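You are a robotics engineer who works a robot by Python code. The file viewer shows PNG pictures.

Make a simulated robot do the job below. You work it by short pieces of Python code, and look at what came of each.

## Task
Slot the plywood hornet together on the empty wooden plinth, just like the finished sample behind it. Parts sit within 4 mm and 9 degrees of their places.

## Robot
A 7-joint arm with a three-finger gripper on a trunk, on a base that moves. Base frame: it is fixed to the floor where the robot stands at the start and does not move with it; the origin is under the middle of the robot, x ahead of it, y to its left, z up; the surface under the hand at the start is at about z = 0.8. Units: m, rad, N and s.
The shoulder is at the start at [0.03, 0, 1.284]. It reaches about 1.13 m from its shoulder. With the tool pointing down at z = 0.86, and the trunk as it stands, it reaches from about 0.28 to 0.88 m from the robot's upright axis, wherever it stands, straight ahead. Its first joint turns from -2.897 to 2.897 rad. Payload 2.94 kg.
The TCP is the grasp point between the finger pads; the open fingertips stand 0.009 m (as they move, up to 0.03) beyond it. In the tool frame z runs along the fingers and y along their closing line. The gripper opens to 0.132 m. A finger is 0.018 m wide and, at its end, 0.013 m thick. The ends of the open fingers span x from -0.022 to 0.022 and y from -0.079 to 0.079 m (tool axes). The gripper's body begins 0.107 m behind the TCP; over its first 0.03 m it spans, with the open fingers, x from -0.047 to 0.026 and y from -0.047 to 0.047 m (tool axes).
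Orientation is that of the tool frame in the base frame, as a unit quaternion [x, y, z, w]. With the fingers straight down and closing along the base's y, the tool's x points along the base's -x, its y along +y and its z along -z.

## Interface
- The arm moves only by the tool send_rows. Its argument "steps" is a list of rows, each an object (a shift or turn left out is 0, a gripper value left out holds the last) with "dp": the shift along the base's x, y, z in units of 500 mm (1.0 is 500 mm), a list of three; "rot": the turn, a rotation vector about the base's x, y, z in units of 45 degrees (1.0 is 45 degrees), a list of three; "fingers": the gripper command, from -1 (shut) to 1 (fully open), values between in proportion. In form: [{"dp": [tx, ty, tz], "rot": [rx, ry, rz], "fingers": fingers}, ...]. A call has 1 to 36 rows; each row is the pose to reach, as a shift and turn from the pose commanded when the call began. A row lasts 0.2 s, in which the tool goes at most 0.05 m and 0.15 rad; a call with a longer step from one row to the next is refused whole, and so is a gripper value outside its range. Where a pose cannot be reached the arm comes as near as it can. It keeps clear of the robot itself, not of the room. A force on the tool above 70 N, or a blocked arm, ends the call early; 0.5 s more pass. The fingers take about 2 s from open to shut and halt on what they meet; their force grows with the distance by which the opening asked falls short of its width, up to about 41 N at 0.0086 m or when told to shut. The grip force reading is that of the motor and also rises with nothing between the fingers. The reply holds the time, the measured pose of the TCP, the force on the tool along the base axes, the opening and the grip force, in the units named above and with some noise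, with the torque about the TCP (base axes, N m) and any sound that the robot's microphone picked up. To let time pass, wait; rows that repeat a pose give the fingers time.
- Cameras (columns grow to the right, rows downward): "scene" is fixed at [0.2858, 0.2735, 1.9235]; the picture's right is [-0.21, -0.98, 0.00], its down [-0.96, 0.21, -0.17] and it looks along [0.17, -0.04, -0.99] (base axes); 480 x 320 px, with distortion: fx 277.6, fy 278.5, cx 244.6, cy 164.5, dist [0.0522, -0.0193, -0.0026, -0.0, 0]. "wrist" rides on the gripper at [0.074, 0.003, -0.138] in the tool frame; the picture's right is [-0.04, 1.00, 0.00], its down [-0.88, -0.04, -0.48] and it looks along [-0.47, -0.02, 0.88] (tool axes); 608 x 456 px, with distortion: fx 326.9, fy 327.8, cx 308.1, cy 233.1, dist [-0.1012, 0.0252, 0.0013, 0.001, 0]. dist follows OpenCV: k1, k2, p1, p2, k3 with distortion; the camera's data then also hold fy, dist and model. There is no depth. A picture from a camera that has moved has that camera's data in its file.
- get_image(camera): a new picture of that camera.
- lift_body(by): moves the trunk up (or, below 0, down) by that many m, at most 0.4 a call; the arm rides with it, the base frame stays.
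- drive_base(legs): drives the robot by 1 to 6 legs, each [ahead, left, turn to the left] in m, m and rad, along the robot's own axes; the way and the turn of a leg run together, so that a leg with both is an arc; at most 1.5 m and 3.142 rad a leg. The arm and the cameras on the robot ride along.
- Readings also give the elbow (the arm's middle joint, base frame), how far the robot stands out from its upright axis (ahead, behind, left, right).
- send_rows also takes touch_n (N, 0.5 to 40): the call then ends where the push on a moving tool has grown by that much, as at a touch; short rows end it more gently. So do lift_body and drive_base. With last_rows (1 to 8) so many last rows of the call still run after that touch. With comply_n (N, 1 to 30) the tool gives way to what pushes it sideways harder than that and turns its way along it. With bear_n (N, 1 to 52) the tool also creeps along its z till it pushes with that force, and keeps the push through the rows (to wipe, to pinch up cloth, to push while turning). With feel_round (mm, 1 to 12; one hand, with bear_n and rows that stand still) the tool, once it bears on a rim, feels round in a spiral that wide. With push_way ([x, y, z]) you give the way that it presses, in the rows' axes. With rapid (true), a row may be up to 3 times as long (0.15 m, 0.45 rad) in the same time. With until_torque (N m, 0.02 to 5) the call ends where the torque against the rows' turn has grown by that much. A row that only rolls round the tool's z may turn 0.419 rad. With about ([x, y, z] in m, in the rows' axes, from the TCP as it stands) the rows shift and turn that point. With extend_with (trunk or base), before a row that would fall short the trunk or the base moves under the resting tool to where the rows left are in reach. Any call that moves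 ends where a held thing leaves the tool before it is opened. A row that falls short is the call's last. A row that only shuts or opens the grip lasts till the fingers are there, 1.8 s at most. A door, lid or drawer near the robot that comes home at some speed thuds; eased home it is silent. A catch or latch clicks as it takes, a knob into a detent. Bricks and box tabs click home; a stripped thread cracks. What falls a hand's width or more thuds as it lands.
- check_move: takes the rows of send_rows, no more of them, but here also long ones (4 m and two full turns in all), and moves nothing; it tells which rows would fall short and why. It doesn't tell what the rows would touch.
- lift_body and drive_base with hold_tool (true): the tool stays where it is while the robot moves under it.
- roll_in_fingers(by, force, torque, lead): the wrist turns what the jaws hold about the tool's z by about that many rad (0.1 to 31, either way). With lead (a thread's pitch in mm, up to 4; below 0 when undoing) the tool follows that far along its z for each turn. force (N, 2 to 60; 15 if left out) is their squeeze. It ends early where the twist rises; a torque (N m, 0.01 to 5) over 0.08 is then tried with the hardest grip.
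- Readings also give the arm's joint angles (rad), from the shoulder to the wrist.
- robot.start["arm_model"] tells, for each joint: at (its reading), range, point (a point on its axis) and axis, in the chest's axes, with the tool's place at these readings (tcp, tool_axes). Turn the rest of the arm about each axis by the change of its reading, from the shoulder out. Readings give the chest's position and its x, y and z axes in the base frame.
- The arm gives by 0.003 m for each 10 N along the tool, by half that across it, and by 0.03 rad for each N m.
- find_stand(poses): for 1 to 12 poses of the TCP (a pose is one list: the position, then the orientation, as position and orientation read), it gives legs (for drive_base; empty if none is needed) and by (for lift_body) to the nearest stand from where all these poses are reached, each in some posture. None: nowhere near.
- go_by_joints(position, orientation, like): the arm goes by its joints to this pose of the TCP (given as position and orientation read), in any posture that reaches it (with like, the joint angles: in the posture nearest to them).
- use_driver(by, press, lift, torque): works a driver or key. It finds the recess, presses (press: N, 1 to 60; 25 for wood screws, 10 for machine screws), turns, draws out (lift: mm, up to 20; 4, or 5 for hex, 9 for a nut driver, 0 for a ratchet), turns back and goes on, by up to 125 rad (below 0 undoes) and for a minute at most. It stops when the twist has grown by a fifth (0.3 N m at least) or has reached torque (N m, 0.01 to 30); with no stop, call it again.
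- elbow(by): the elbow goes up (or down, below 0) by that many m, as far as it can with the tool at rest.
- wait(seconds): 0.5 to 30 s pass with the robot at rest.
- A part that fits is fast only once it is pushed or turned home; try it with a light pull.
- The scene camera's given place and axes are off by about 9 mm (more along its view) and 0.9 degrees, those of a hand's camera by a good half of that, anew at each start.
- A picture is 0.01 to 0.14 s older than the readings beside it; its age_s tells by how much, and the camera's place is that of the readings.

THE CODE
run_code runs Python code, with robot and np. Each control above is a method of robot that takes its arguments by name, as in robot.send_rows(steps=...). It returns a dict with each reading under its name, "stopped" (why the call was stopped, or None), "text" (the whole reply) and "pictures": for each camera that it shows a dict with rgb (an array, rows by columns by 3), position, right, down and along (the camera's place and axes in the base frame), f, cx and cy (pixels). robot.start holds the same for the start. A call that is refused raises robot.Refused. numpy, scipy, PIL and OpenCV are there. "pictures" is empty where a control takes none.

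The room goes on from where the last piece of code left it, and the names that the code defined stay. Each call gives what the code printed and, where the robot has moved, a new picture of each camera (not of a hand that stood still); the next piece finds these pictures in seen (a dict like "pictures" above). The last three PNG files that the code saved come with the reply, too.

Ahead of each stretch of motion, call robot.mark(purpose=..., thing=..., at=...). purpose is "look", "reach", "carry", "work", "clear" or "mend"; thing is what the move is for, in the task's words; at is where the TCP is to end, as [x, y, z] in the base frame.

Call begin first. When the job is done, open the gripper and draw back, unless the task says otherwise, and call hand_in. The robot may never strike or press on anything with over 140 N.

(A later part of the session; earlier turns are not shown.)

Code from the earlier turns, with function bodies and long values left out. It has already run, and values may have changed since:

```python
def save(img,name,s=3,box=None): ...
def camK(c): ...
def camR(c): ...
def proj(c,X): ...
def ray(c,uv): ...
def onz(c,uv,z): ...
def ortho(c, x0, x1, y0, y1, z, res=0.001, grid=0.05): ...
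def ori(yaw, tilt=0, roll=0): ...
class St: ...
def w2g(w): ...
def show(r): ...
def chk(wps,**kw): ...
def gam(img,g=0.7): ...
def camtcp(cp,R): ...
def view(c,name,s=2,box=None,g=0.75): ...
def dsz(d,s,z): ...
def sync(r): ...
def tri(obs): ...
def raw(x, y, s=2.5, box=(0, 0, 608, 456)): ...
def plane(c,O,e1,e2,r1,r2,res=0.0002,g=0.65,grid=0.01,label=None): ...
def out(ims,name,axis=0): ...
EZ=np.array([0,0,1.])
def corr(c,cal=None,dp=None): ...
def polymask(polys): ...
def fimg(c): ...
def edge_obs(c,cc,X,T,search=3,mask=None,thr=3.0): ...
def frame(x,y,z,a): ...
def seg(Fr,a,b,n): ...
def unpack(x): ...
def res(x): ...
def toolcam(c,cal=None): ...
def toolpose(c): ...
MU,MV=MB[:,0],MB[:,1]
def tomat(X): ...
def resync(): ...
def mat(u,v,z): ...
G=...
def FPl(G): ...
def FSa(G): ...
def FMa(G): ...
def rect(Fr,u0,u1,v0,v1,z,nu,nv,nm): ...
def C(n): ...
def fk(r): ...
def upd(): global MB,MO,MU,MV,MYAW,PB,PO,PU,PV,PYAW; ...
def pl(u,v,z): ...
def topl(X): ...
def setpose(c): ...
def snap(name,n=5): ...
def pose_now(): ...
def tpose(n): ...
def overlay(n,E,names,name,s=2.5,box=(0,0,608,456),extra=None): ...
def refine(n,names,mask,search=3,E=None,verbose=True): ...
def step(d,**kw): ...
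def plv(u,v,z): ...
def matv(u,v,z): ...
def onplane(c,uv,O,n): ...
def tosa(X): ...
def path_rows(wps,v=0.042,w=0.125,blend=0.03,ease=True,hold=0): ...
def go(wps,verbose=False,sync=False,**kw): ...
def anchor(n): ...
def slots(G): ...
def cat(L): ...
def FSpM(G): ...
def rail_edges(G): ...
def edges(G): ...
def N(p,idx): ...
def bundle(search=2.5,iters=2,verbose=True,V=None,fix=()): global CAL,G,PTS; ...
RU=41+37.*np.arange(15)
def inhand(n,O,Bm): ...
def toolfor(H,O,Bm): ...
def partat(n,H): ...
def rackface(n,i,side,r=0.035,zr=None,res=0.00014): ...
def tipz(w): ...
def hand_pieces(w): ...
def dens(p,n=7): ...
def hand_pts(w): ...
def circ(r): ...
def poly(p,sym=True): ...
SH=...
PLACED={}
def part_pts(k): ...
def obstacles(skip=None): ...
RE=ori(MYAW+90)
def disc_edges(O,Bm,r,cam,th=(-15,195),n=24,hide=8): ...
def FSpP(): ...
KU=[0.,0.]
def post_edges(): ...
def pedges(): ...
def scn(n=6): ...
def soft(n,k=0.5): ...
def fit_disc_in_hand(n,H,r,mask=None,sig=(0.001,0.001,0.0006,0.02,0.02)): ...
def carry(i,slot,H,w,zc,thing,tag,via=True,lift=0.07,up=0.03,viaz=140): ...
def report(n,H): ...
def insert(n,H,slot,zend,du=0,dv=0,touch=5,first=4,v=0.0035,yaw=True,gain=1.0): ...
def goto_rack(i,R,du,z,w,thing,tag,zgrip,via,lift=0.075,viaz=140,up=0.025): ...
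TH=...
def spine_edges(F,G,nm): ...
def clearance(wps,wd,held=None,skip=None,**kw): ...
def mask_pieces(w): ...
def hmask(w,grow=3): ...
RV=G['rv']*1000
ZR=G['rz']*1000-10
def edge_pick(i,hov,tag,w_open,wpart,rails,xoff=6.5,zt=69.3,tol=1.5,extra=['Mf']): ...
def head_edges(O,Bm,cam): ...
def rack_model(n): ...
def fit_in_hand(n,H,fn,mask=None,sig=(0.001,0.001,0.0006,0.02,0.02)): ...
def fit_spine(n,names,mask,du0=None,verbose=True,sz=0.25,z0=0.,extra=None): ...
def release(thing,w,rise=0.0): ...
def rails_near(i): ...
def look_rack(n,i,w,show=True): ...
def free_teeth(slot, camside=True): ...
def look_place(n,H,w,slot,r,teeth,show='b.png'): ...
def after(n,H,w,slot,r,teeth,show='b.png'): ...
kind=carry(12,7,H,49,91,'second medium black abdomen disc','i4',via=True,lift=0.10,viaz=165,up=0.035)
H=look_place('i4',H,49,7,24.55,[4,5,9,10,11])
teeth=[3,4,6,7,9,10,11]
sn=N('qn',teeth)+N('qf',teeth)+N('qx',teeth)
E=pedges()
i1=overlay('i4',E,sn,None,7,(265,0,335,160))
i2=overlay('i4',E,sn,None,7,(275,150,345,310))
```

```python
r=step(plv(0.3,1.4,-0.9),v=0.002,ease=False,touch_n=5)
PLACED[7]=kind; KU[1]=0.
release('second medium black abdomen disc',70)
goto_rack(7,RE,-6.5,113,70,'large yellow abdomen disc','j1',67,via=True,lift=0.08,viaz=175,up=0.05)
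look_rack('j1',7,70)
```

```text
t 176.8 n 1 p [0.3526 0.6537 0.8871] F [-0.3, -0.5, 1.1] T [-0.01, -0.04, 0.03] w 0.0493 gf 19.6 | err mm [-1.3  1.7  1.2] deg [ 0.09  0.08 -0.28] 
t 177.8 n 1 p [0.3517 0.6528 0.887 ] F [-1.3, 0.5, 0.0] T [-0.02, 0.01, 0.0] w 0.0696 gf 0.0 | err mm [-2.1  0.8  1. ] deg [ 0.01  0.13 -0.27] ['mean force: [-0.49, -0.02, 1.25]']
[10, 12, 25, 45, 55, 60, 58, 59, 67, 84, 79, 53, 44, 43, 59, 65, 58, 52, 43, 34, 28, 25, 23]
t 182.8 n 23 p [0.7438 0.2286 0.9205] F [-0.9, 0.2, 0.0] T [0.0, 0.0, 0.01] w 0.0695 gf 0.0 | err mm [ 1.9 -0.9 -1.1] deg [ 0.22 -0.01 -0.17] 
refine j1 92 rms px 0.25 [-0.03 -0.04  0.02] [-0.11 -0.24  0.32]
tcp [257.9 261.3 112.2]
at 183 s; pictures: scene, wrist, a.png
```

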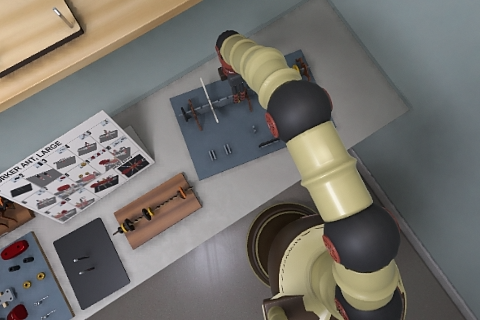

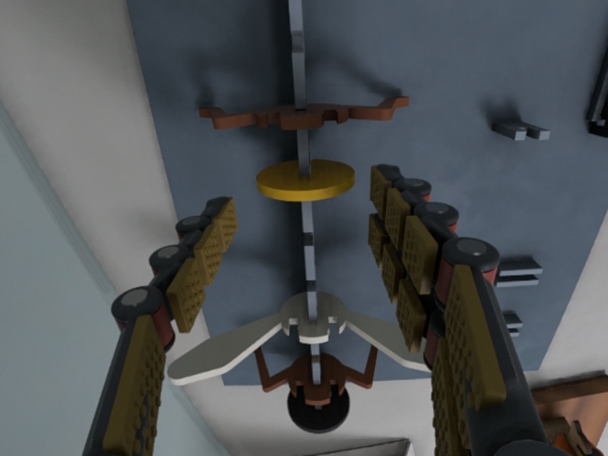

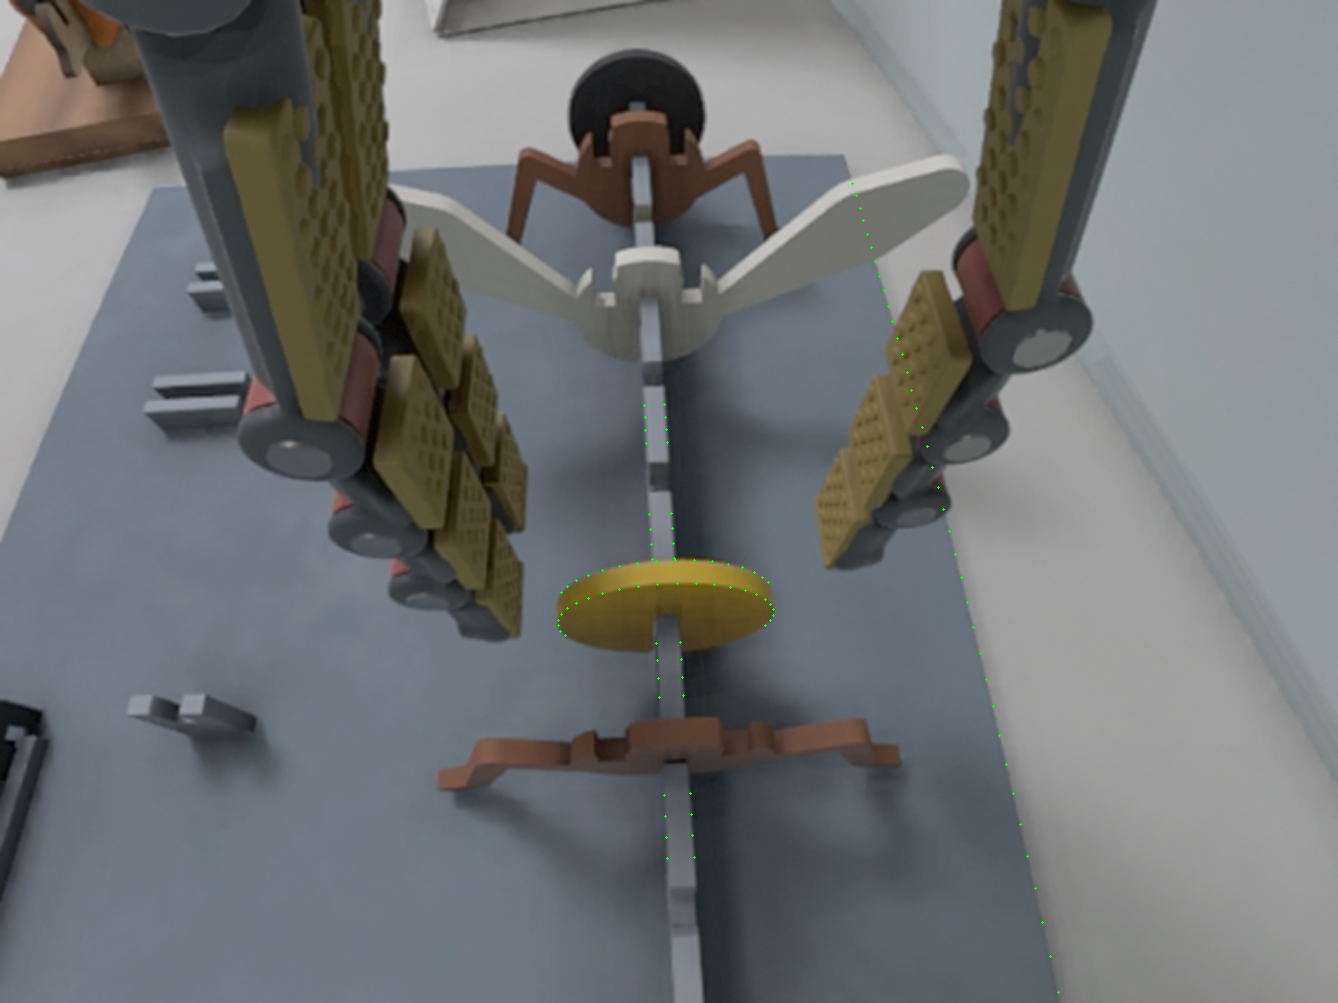

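```python
H=edge_pick(7,'j1','j',70,59,rails_near(7),xoff=6.5,zt=66); print(H)
```

```text
t 185.4 n 8 p [0.7397 0.2308 0.8741] F [0.8, -0.3, 0.3] T [0.0, -0.03, -0.03] w 0.0695 gf 0.0 | err mm [-2.1  1.4 -0.4] deg [ 0.19 -0.01 -0.16] 
refine j2 83 rms px 0.25 [ 0.01 -0.09  0.03] [ 0.28 -0.14  0.59]
[255.  258.2  66.2]
t 186.7 n 1 p [0.742  0.2309 0.8759] F [3.2, -1.1, 1.4] T [-0.02, -0.01, 0.03] w 0.0592 gf 19.7 | err mm [0.1 1.5 1.3] deg [ 0.04 -0.31 -0.17] ['mean force: [1.43, -0.29, 0.76]']
refine j3 70 rms px 0.25 [-0.07  0.07  0.05] [-0.33 -0.73  0.02]
[255.9 259.3  67.3]
(array([ 0.0071092 , -0.00033001,  0.01603268]), Rotation.from_matrix(array([[ 0.99999646, -0.00238781,  0.00117058],
                            [-0.00238299, -0.99998874, -0.00410283],
                            [ 0.00118037,  0.00410002, -0.9999909 ]])))
at 187 s; pictures: scene, wrist, a.png
```

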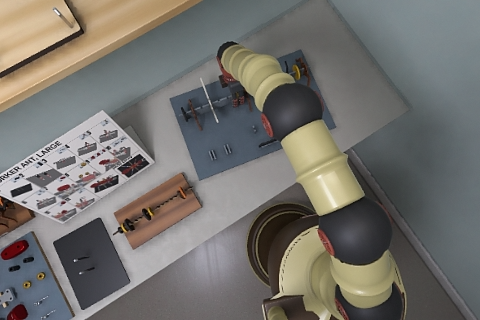

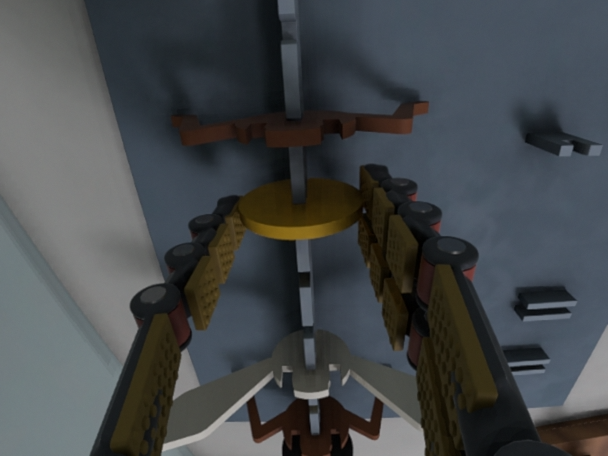

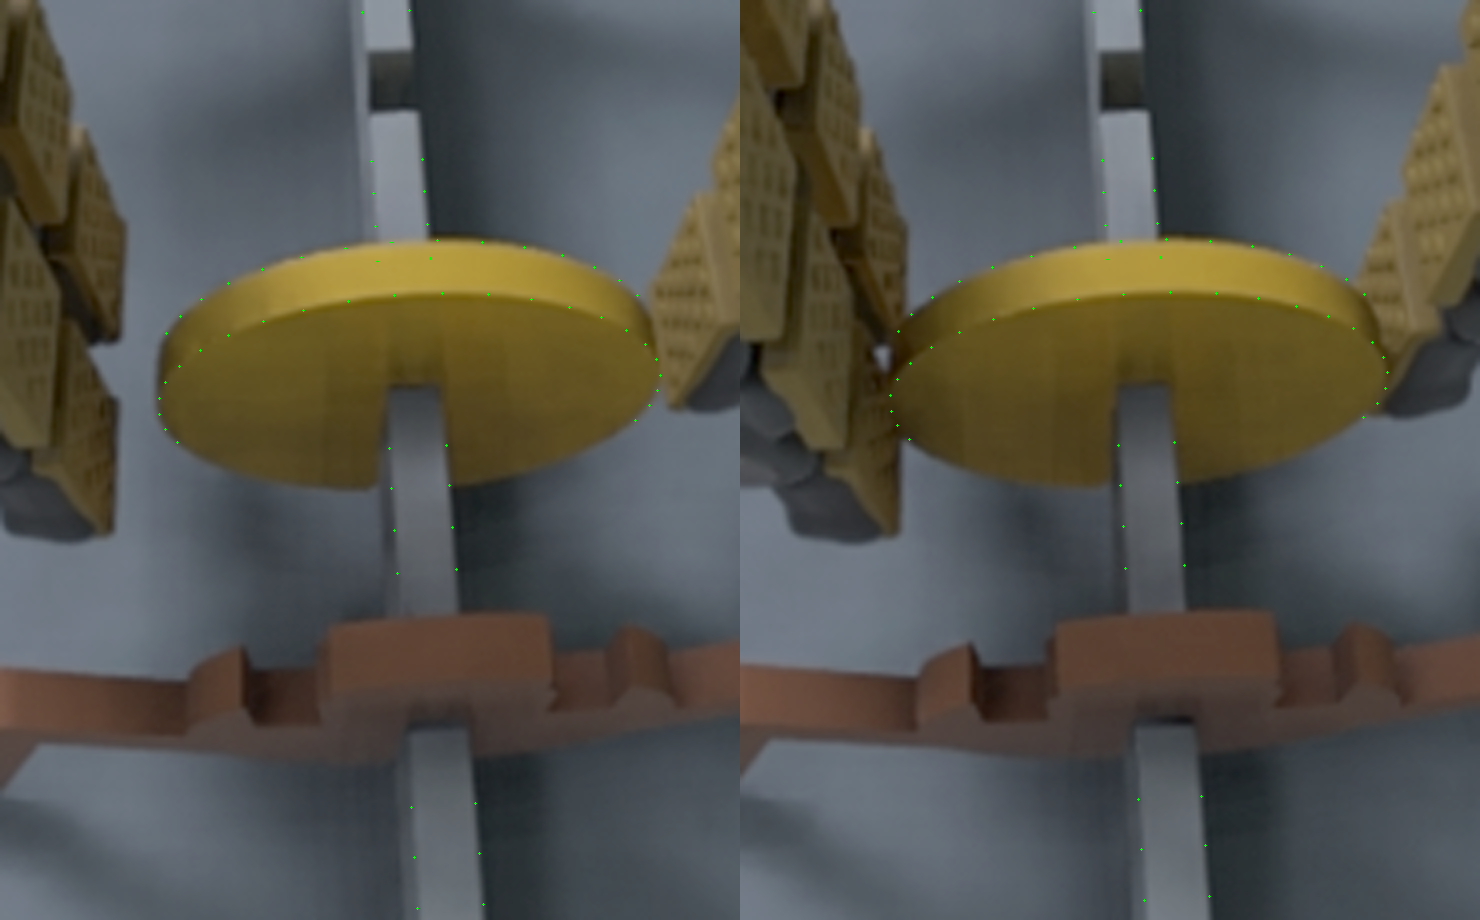

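```python
soft('j3')
kind=carry(7,6,H,59,98,'large yellow abdomen disc','j4',via=True,lift=0.10,viaz=180,up=0.035)
H=look_place('j4',H,59,6,29.5,[3,9,10])
```

```text
[(16, 20), (18, 12), (20, 2), (35, 14), (53, 35), (71, 54), (69, 76), (60, 65), (49, 56), (50, 57), (62, 69), (90, 97), (83, 92), (68, 64), (64, 48), (63, 46), (64, 44), (58, 42), (56, 30), (50, 23), (42, 15), (35, 11), (30, 6), (28, 4)]
t 192.0 n 24 p [0.3453 0.6718 0.9381] F [0.0, 0.4, -0.8] T [-0.04, -0.03, -0.01] w 0.0592 gf 19.7 | err mm [-0.7  1.2 -1. ] deg [ 0.13 -0.12 -0.35] 
refine j4 41 rms px 0.12 [-0.01  0.03  0.04] [-0.35 -0.1   0.26]
j4 spine shift [-0.25 -0.13 -0.27] inliers 10 of 16 24
in-hand shift mm [ 0.09 -0.36  0.35] deg [ 0.01 -0.13] 41
part at [-48.9  -1.2  97.6] deg [ 0.12  0.09 -0.43]
at 192 s; pictures: scene, wrist, b.png
```

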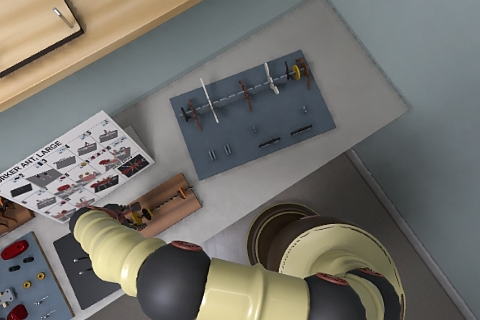

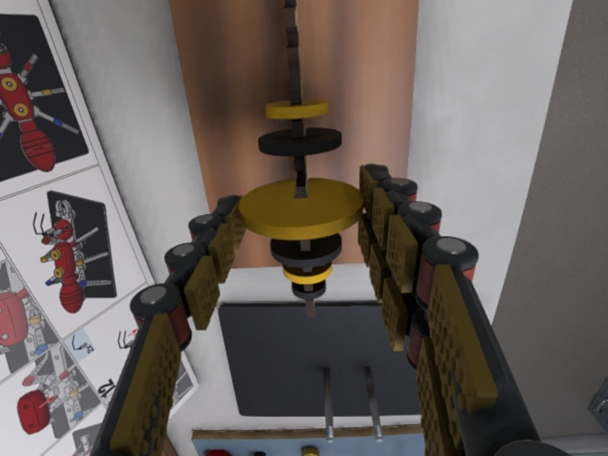

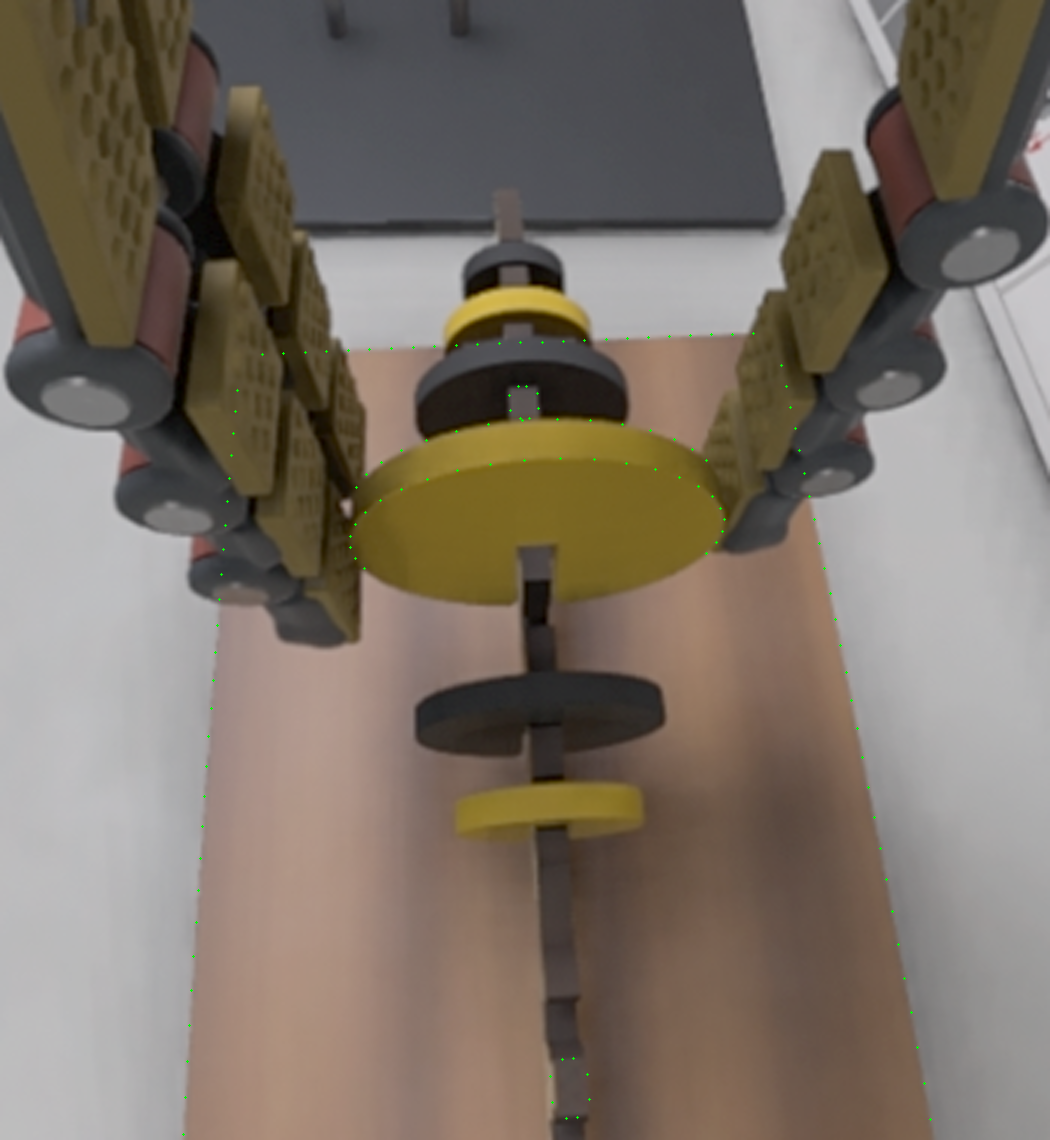

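```python
r=insert('j4',H,6,46.3,du=-0.25,dv=-0.1,touch=5,first=3,v=0.004)
o=after('j5',H,59,6,29.5,[3,4,9,10])
```

```text
correction [1.65 1.1 ] down 51.3
t 195.3 n 15 p [0.347  0.6698 0.8874] F [-0.6, 0.3, 2.8] T [-0.02, 0.0, -0.02] w 0.0592 gf 19.6 | err mm [-0.7  0.4 -0.4] deg [ 0.13 -0.14 -0.33] 
refine j5 41 rms px 0.13 [-0.03 -0.01  0.03] [-0.26 -0.07  0.51]
j5 spine shift [ 0.3   0.35 -0.33] inliers 14 of 18 32
part at [-46.3  -0.1  47.2] deg [ 0.17  0.05 -0.43]
at 195 s; pictures: scene, wrist, b.png
```

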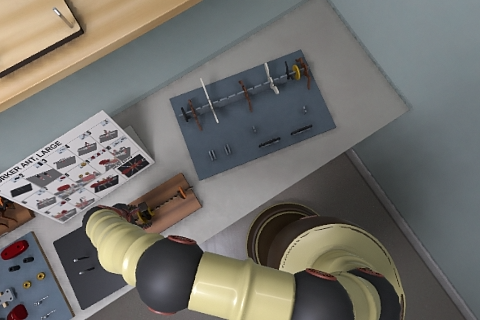

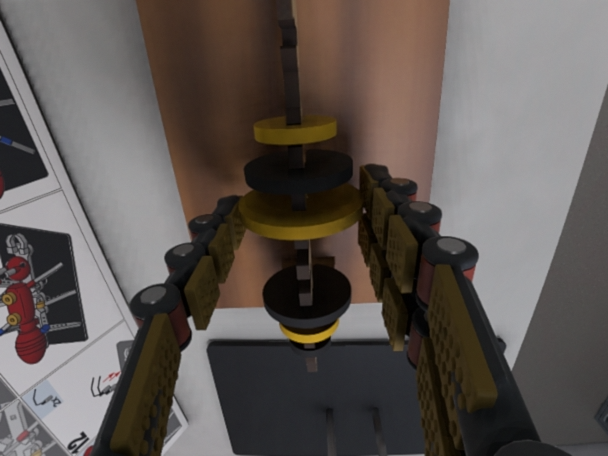

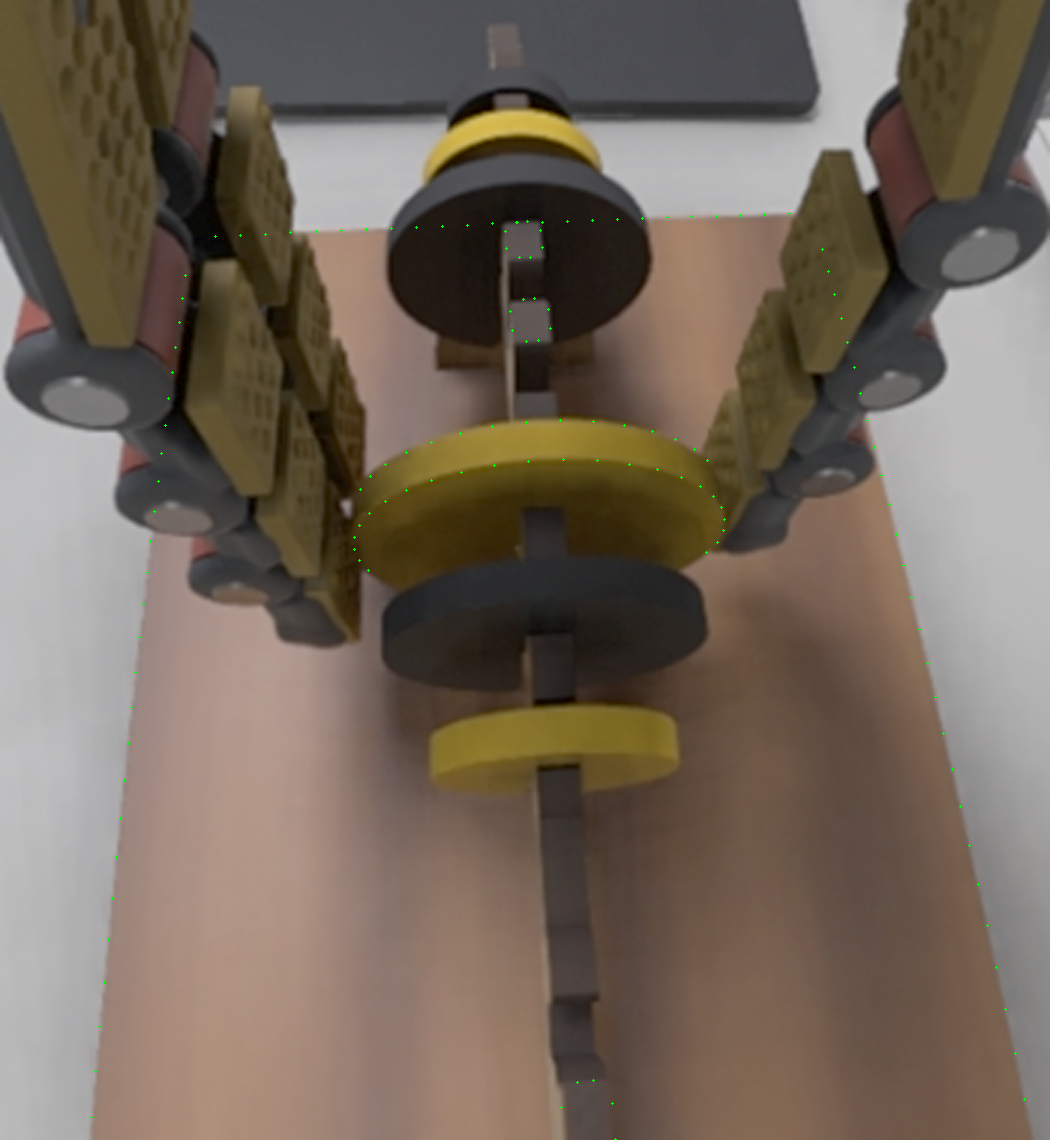

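```python
PLACED[6]=kind
for k in ['ant','legs','wingL','wingS']: print(k,SH[k].min(0),SH[k].max(0))
release('large yellow abdomen disc',70)
goto_rack(14,RE,-5,120,70,'second large yellow abdomen disc','k1',67,via=True,lift=0.085,viaz=175,up=0.035)
look_rack('k1',14,70)
```

```text
ant [-41.         -12.98945698] [41. 48.]
legs [-72. -44.] [72.         25.47931945]
wingL [-97.         -25.47931945] [97. 62.]
wingS [-70.         -25.47931945] [70. 47.]
t 196.3 n 1 p [0.3467 0.67   0.8875] F [0.6, 0.3, 0.4] T [0.01, 0.02, 0.02] w 0.0696 gf 0.2 | err mm [-1.   0.6 -0.3] deg [0.02 0.04 0.01] ['mean force: [0.32, 0.08, 0.4]']
[5, 7, 21, 42, 54, 65, 62, 62, 64, 76, 96, 63, 48, 45, 58, 84, 79, 64, 51, 42, 39, 31, 24, 14, 8, 6, 6]
t 202.8 n 27 p [ 0.7818 -0.0269  0.9291] F [0.3, 0.6, 0.6] T [0.04, -0.01, -0.02] w 0.0696 gf 0.1 | err mm [-0.8  0.9  0.5] deg [0.23 0.01 0.02] 
refine k1 103 rms px 0.21 [-0.09 -0.01 -0.09] [ 1.15 -0.22 -0.84]
tcp [516.5 260.2 119.6]
at 203 s; pictures: scene, wrist, a.png
```

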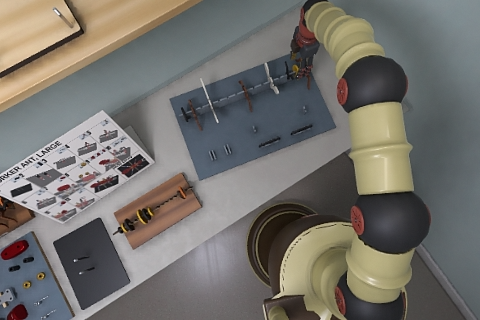

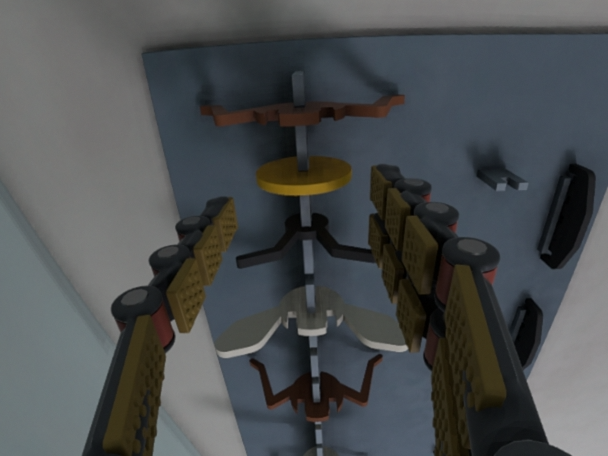

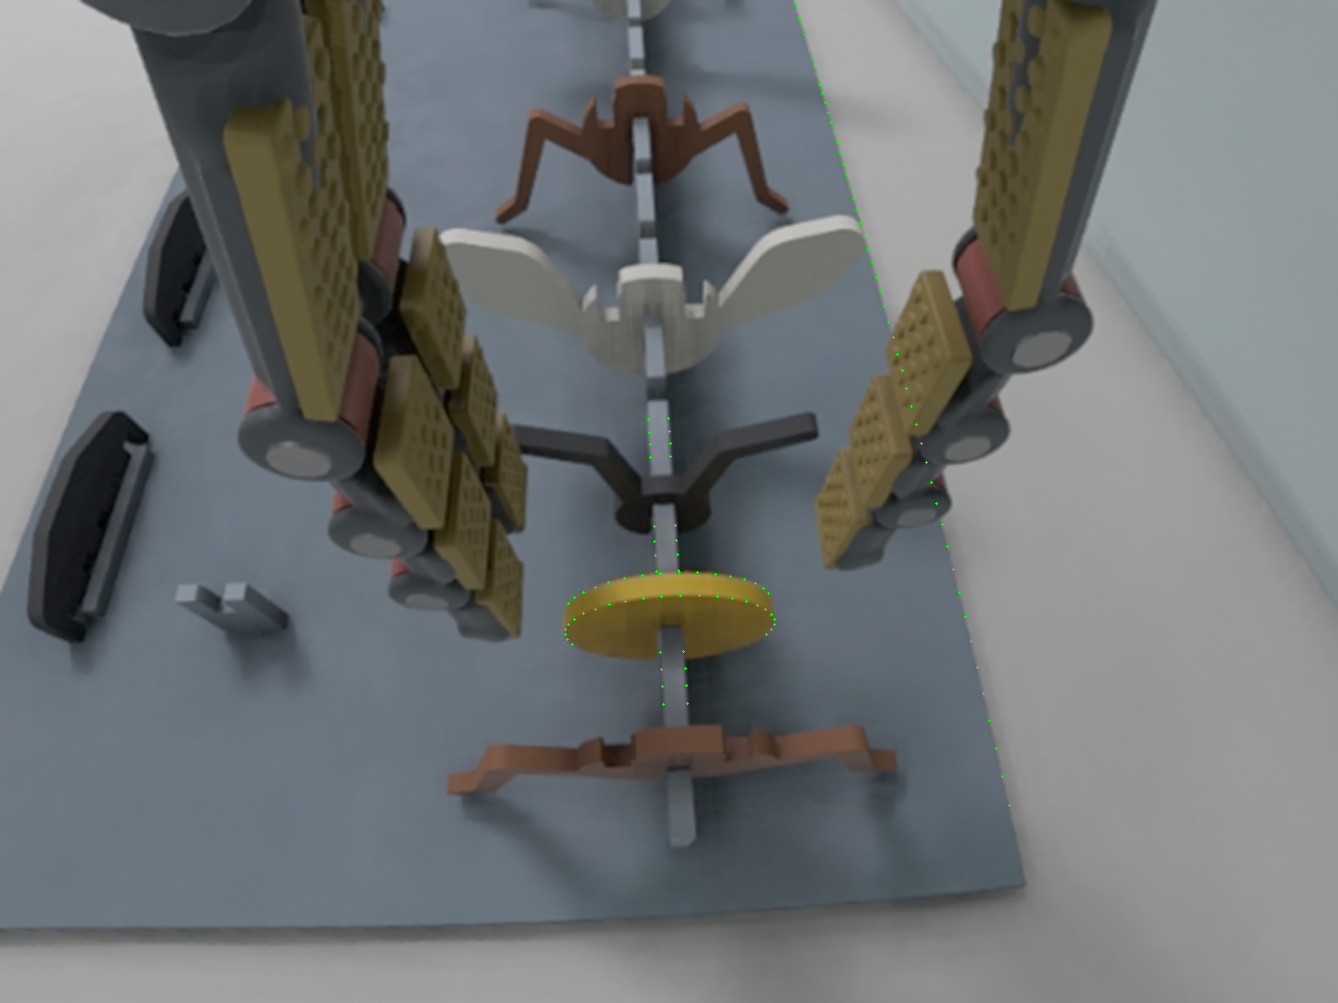

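```python
H=edge_pick(14,'k1','k',70,59,[12,13,14],xoff=6,zt=66.5); print(H)
```

```text
t 205.6 n 8 p [ 0.7811 -0.0272  0.875 ] F [0.7, 0.2, -0.4] T [0.03, 0.01, 0.0] w 0.0696 gf 0.0 | err mm [-1.4 -0.4 -0. ] deg [ 0.19 -0.02 -0.1 ] 
refine k2 85 rms px 0.28 [-0.05 -0.09 -0.  ] [ 1.17 -0.42  0.03]
[516.9 259.5  66.4]
t 206.5 n 1 p [ 0.7814 -0.0268  0.8752] F [0.5, 1.0, 0.5] T [0.01, -0.01, 0.02] w 0.0591 gf 19.7 | err mm [-1.1  0.1  0.2] deg [ 0.18  0.01 -0.1 ] ['mean force: [-0.21, 0.16, 0.14]']
refine k3 65 rms px 0.25 [-0.07 -0.06 -0.01] [ 1.22 -0.47  0.16]
[516.6 259.9  66.8]
(array([0.00547047, 0.0002168 , 0.01550017]), Rotation.from_matrix(array([[ 0.99999612, -0.00219673, -0.00171153],
                            [-0.00219866, -0.99999695, -0.0011232 ],
                            [-0.00170906,  0.00112696, -0.9999979 ]])))
at 207 s; pictures: scene, wrist, a.png
```

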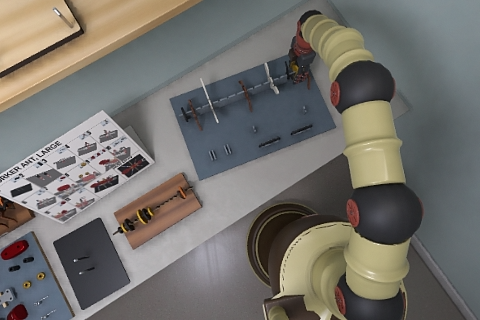

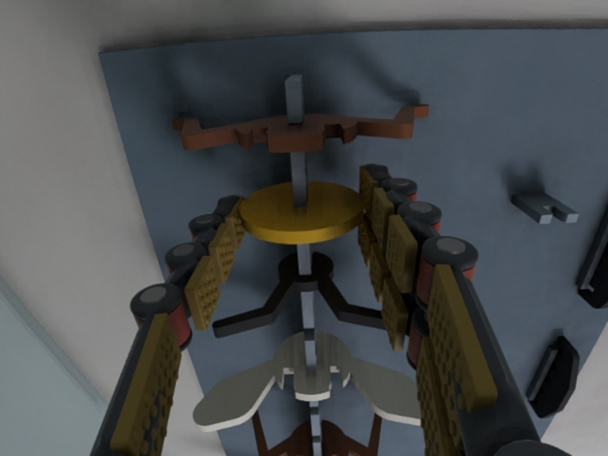

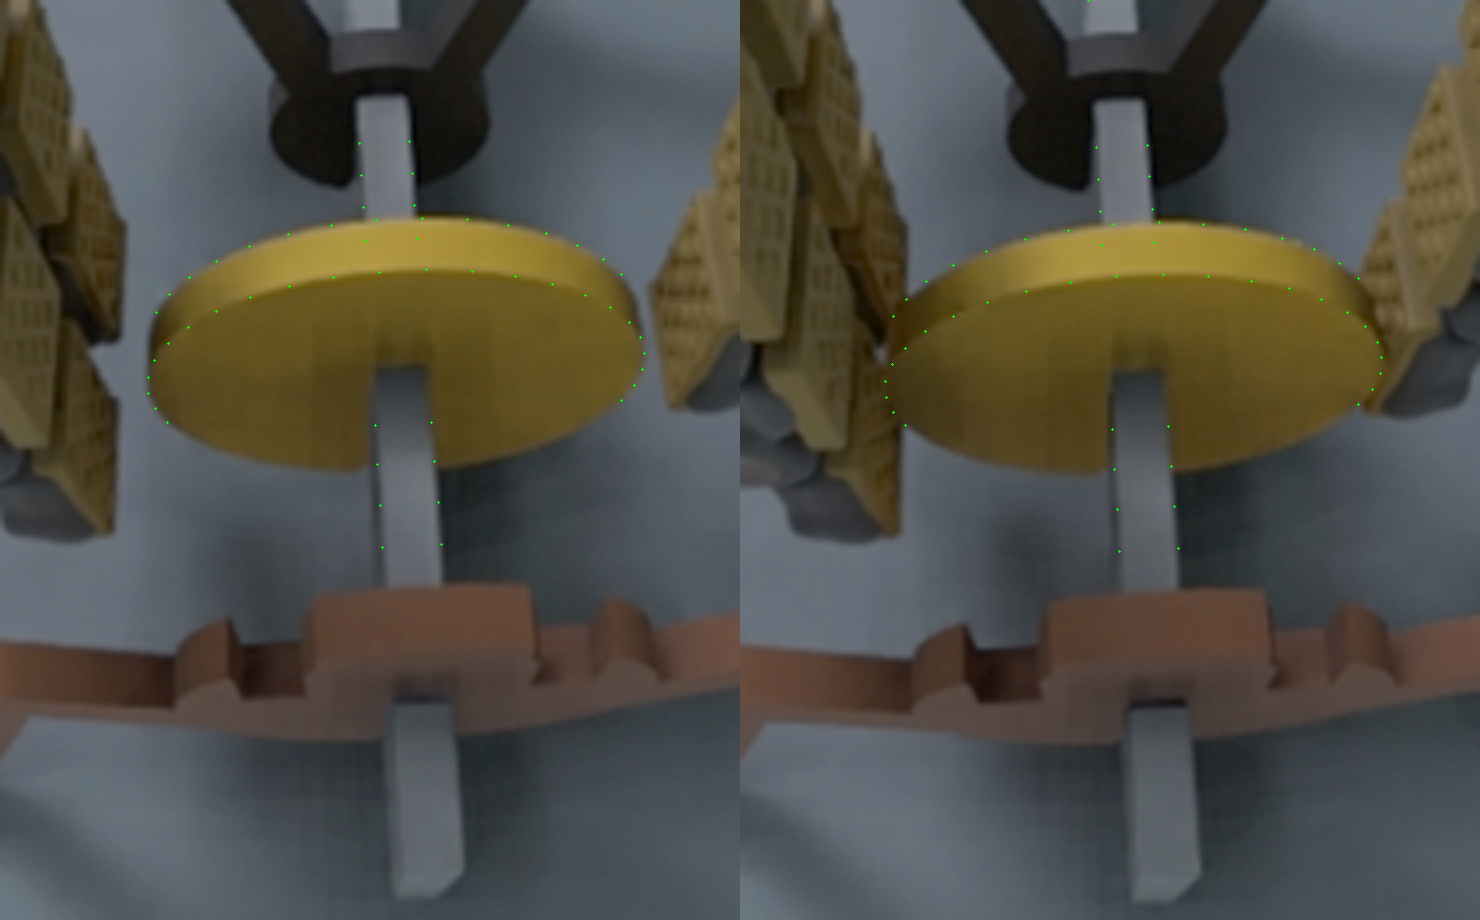

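```python
soft('k3')
kind=carry(14,4,H,59,98,'second large yellow abdomen disc','k4',via=True,lift=0.125,viaz=185,up=0.04)
H=look_place('k4',H,59,4,29.5,[1,5,7,9])
```

```text
[(3, 20), (3, 12), (3, 2), (6, 14), (20, 32), (41, 41), (59, 48), (68, 48), (68, 46), (71, 45), (79, 63), (96, 88), (97, 96), (66, 74), (55, 61), (58, 63), (70, 77), (100, 107), (84, 89), (71, 66), (69, 54), (68, 53), (69, 50), (59, 45), (57, 34), (53, 30), (47, 28), (39, 19), (32, 11), (29, 6), (27, 4)]
t 213.3 n 31 p [0.3336 0.705  0.9378] F [-0.3, 0.1, 0.3] T [-0.05, 0.0, -0.02] w 0.0591 gf 19.3 | err mm [-2.1  2.5 -0.8] deg [-0.07 -0.02  0.16] 
refine k4 36 rms px 0.11 [-0.01  0.02 -0.03] [-0.14 -0.05  0.26]
k4 spine shift [-1.2   0.31 -0.15] inliers 17 of 22 32
in-hand shift mm [ 0.09  0.16 -0.08] deg [-0.11  0.  ] 40
part at [-85.6  -0.8  97.4] deg [-0.02 -0.18  0.13]
at 213 s; pictures: scene, wrist, b.png
```

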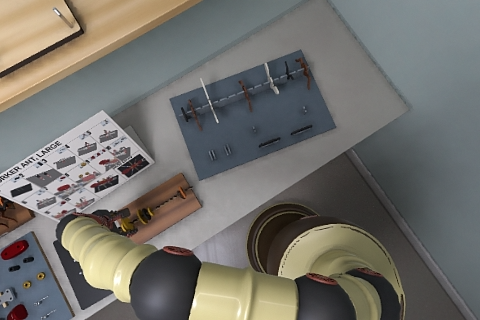

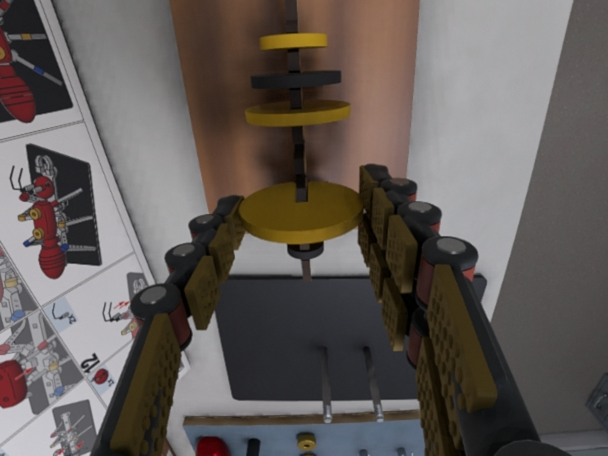

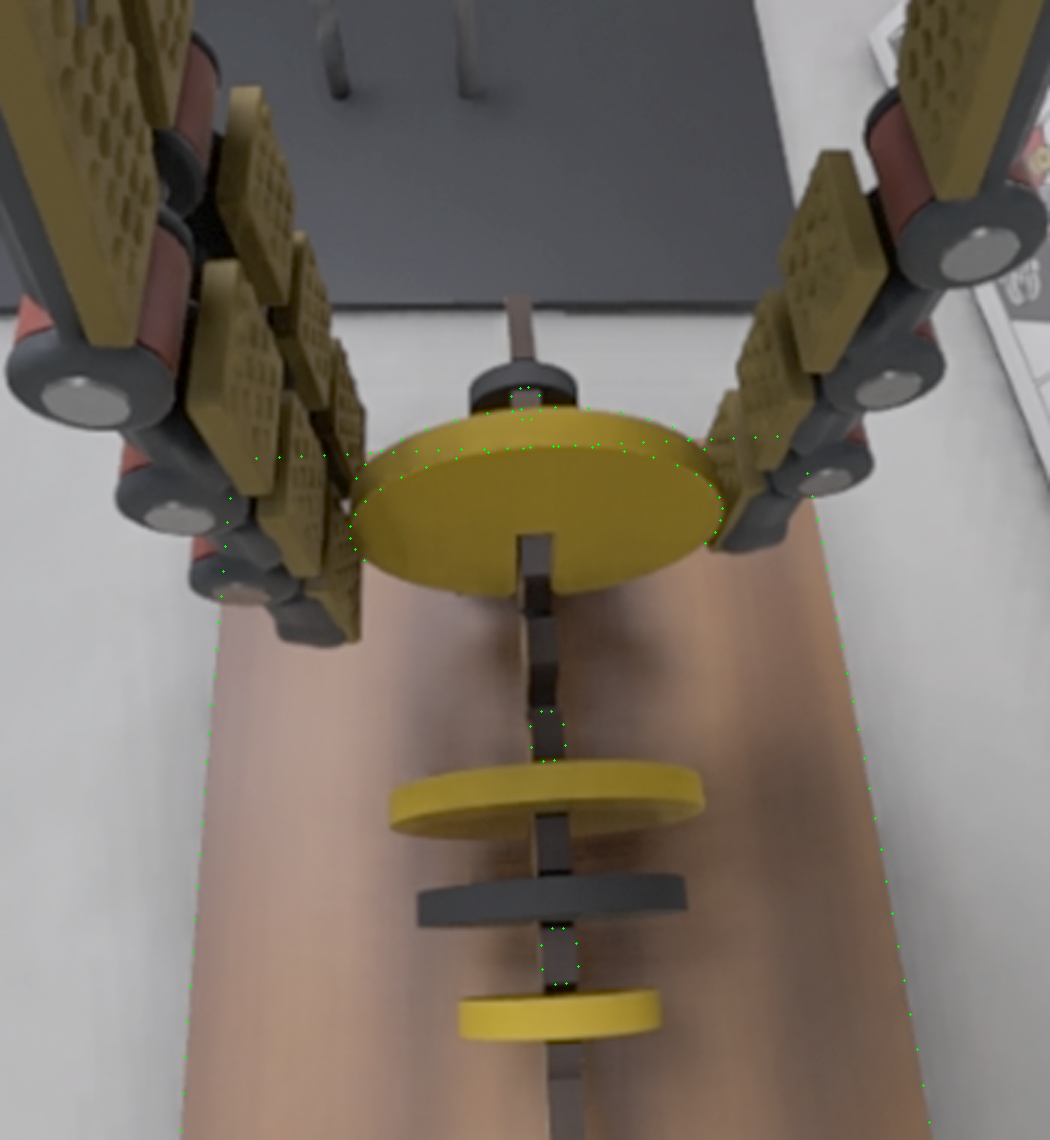

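```python
r=insert('k4',H,4,46.3,du=-1.0,dv=0.2,touch=5,first=3,v=0.004,gain=0.65)
o=after('k5',H,59,4,29.5,[4,5,7])
```

```text
correction [1.04 0.65] down 51.1
t 217.3 n 14 p [0.3369 0.7016 0.8874] F [-0.3, 0.6, 1.1] T [-0.03, 0.01, 0.02] w 0.0591 gf 19.4 | err mm [ 0.2 -0.1 -0. ] deg [-0.01  0.    0.15] 
refine k5 37 rms px 0.09 [ 0.04 -0.   -0.03] [0.04 0.31 0.32]
k5 spine shift [ 0.44  1.   -0.2 ] inliers 17 of 22 24
part at [-81.7   1.5  47.1] deg [ 0.01 -0.08  0.12]
at 217 s; pictures: scene, wrist, b.png
```

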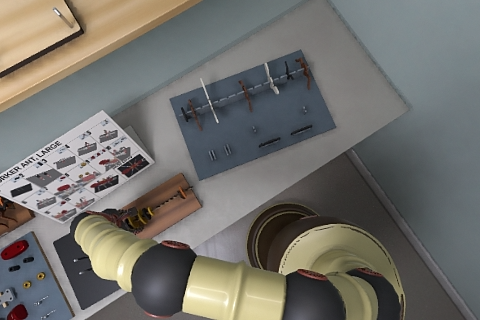

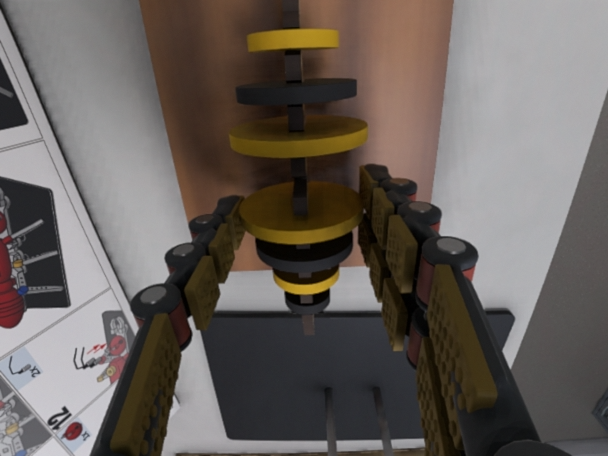

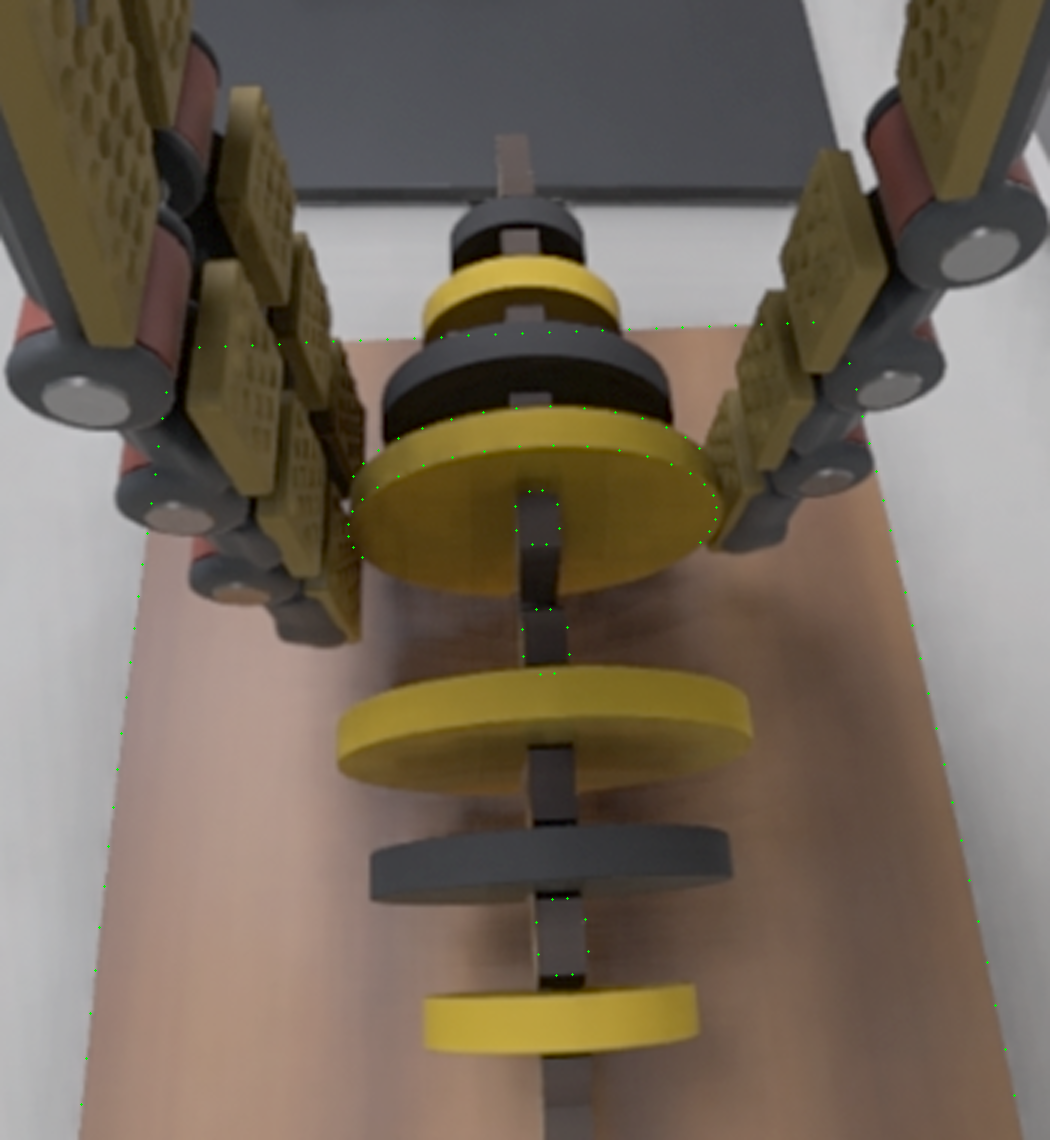

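```python
print({k:(round(v*1000,2) if np.isscalar(v) else np.round(v,4)) for k,v in G.items()})
print(MYAW,PYAW, RE.as_euler('zyx',degrees=True))
```

```text
{'px': np.float64(364.77), 'py': np.float64(619.26), 'pa': np.float64(342.01), 'sx': np.float64(465.08), 'sy': np.float64(1258.21), 'sa': np.float64(348.96), 'pz': np.float64(825.08), 'L': np.float64(299.76), 'W': np.float64(159.74), 'us': np.float64(110.0), 'sl': np.float64(36.67), 'sw': np.float64(6.37), 'mx': np.float64(445.27), 'my': np.float64(442.15), 'ma': np.float64(157.06), 'mz': np.float64(808.54), 'mL': np.float64(599.41), 'mW': np.float64(369.58), 'fz': np.float64(5.81), 'fy': np.float64(66.18), 'fw': np.float64(17.71), 'hA': np.float64(87.3), 'hB': np.float64(153.0), 'hv': np.float64(56.0), 'hz': np.float64(12.0), 'hw': np.float64(18.3), 'hl': np.float64(41.0), 'mt': np.float64(6.18), 'ku': np.float64(389.63), 'kv': np.float64(110.06), 'kz': np.float64(27.33), 'ka': np.float64(0.97), 'kp': 18.0, 'k1': -137.0, 'k9': 25.0, 'k14': 124.0, 'kw': np.float64(6.34), 'rv': np.float64(259.68), 'rz': np.float64(61.25), 'rt': np.float64(6.19)}
8.998629832361585 19.595829134653272 [  81.01980166    0.         -180.        ]
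at 217 s; pictures: none, as the robot has not moved
```

```python
print(TH)
def face(n,i,vr=(-0.1,0.1),zr=(-0.05,0.07),res=0.00017):
    return plane(C(n),mat(RU[i-1]+3,RV,ZR),MV,EZ,vr,zr,res,label=n+' #%d'%i)
out([face('j1',4,zr=(-0.03,0.07)),face('k1',11,zr=(-0.03,0.055))],'a.png')
out([face('k1',8,zr=(-0.05,0.03)),face('k1',13,zr=(-0.02,0.055))],'b.png')
```

```text
{0: (12.6, 13.8), 1: (14.8, 15.9), 2: (16.7, 17.9), 3: (19, 19.8), 4: (19.8, 19), 5: (17.9, 16.7), 6: (15.8, 14.6), 8: (15.2, 15.2), 9: (15.2, 15.2), 10: (15.2, 15.2), 11: (15.2, 15.2), 12: (14.6, 14.2), 13: (14, 13.5)}
at 217 s; pictures: a.png, b.png
```

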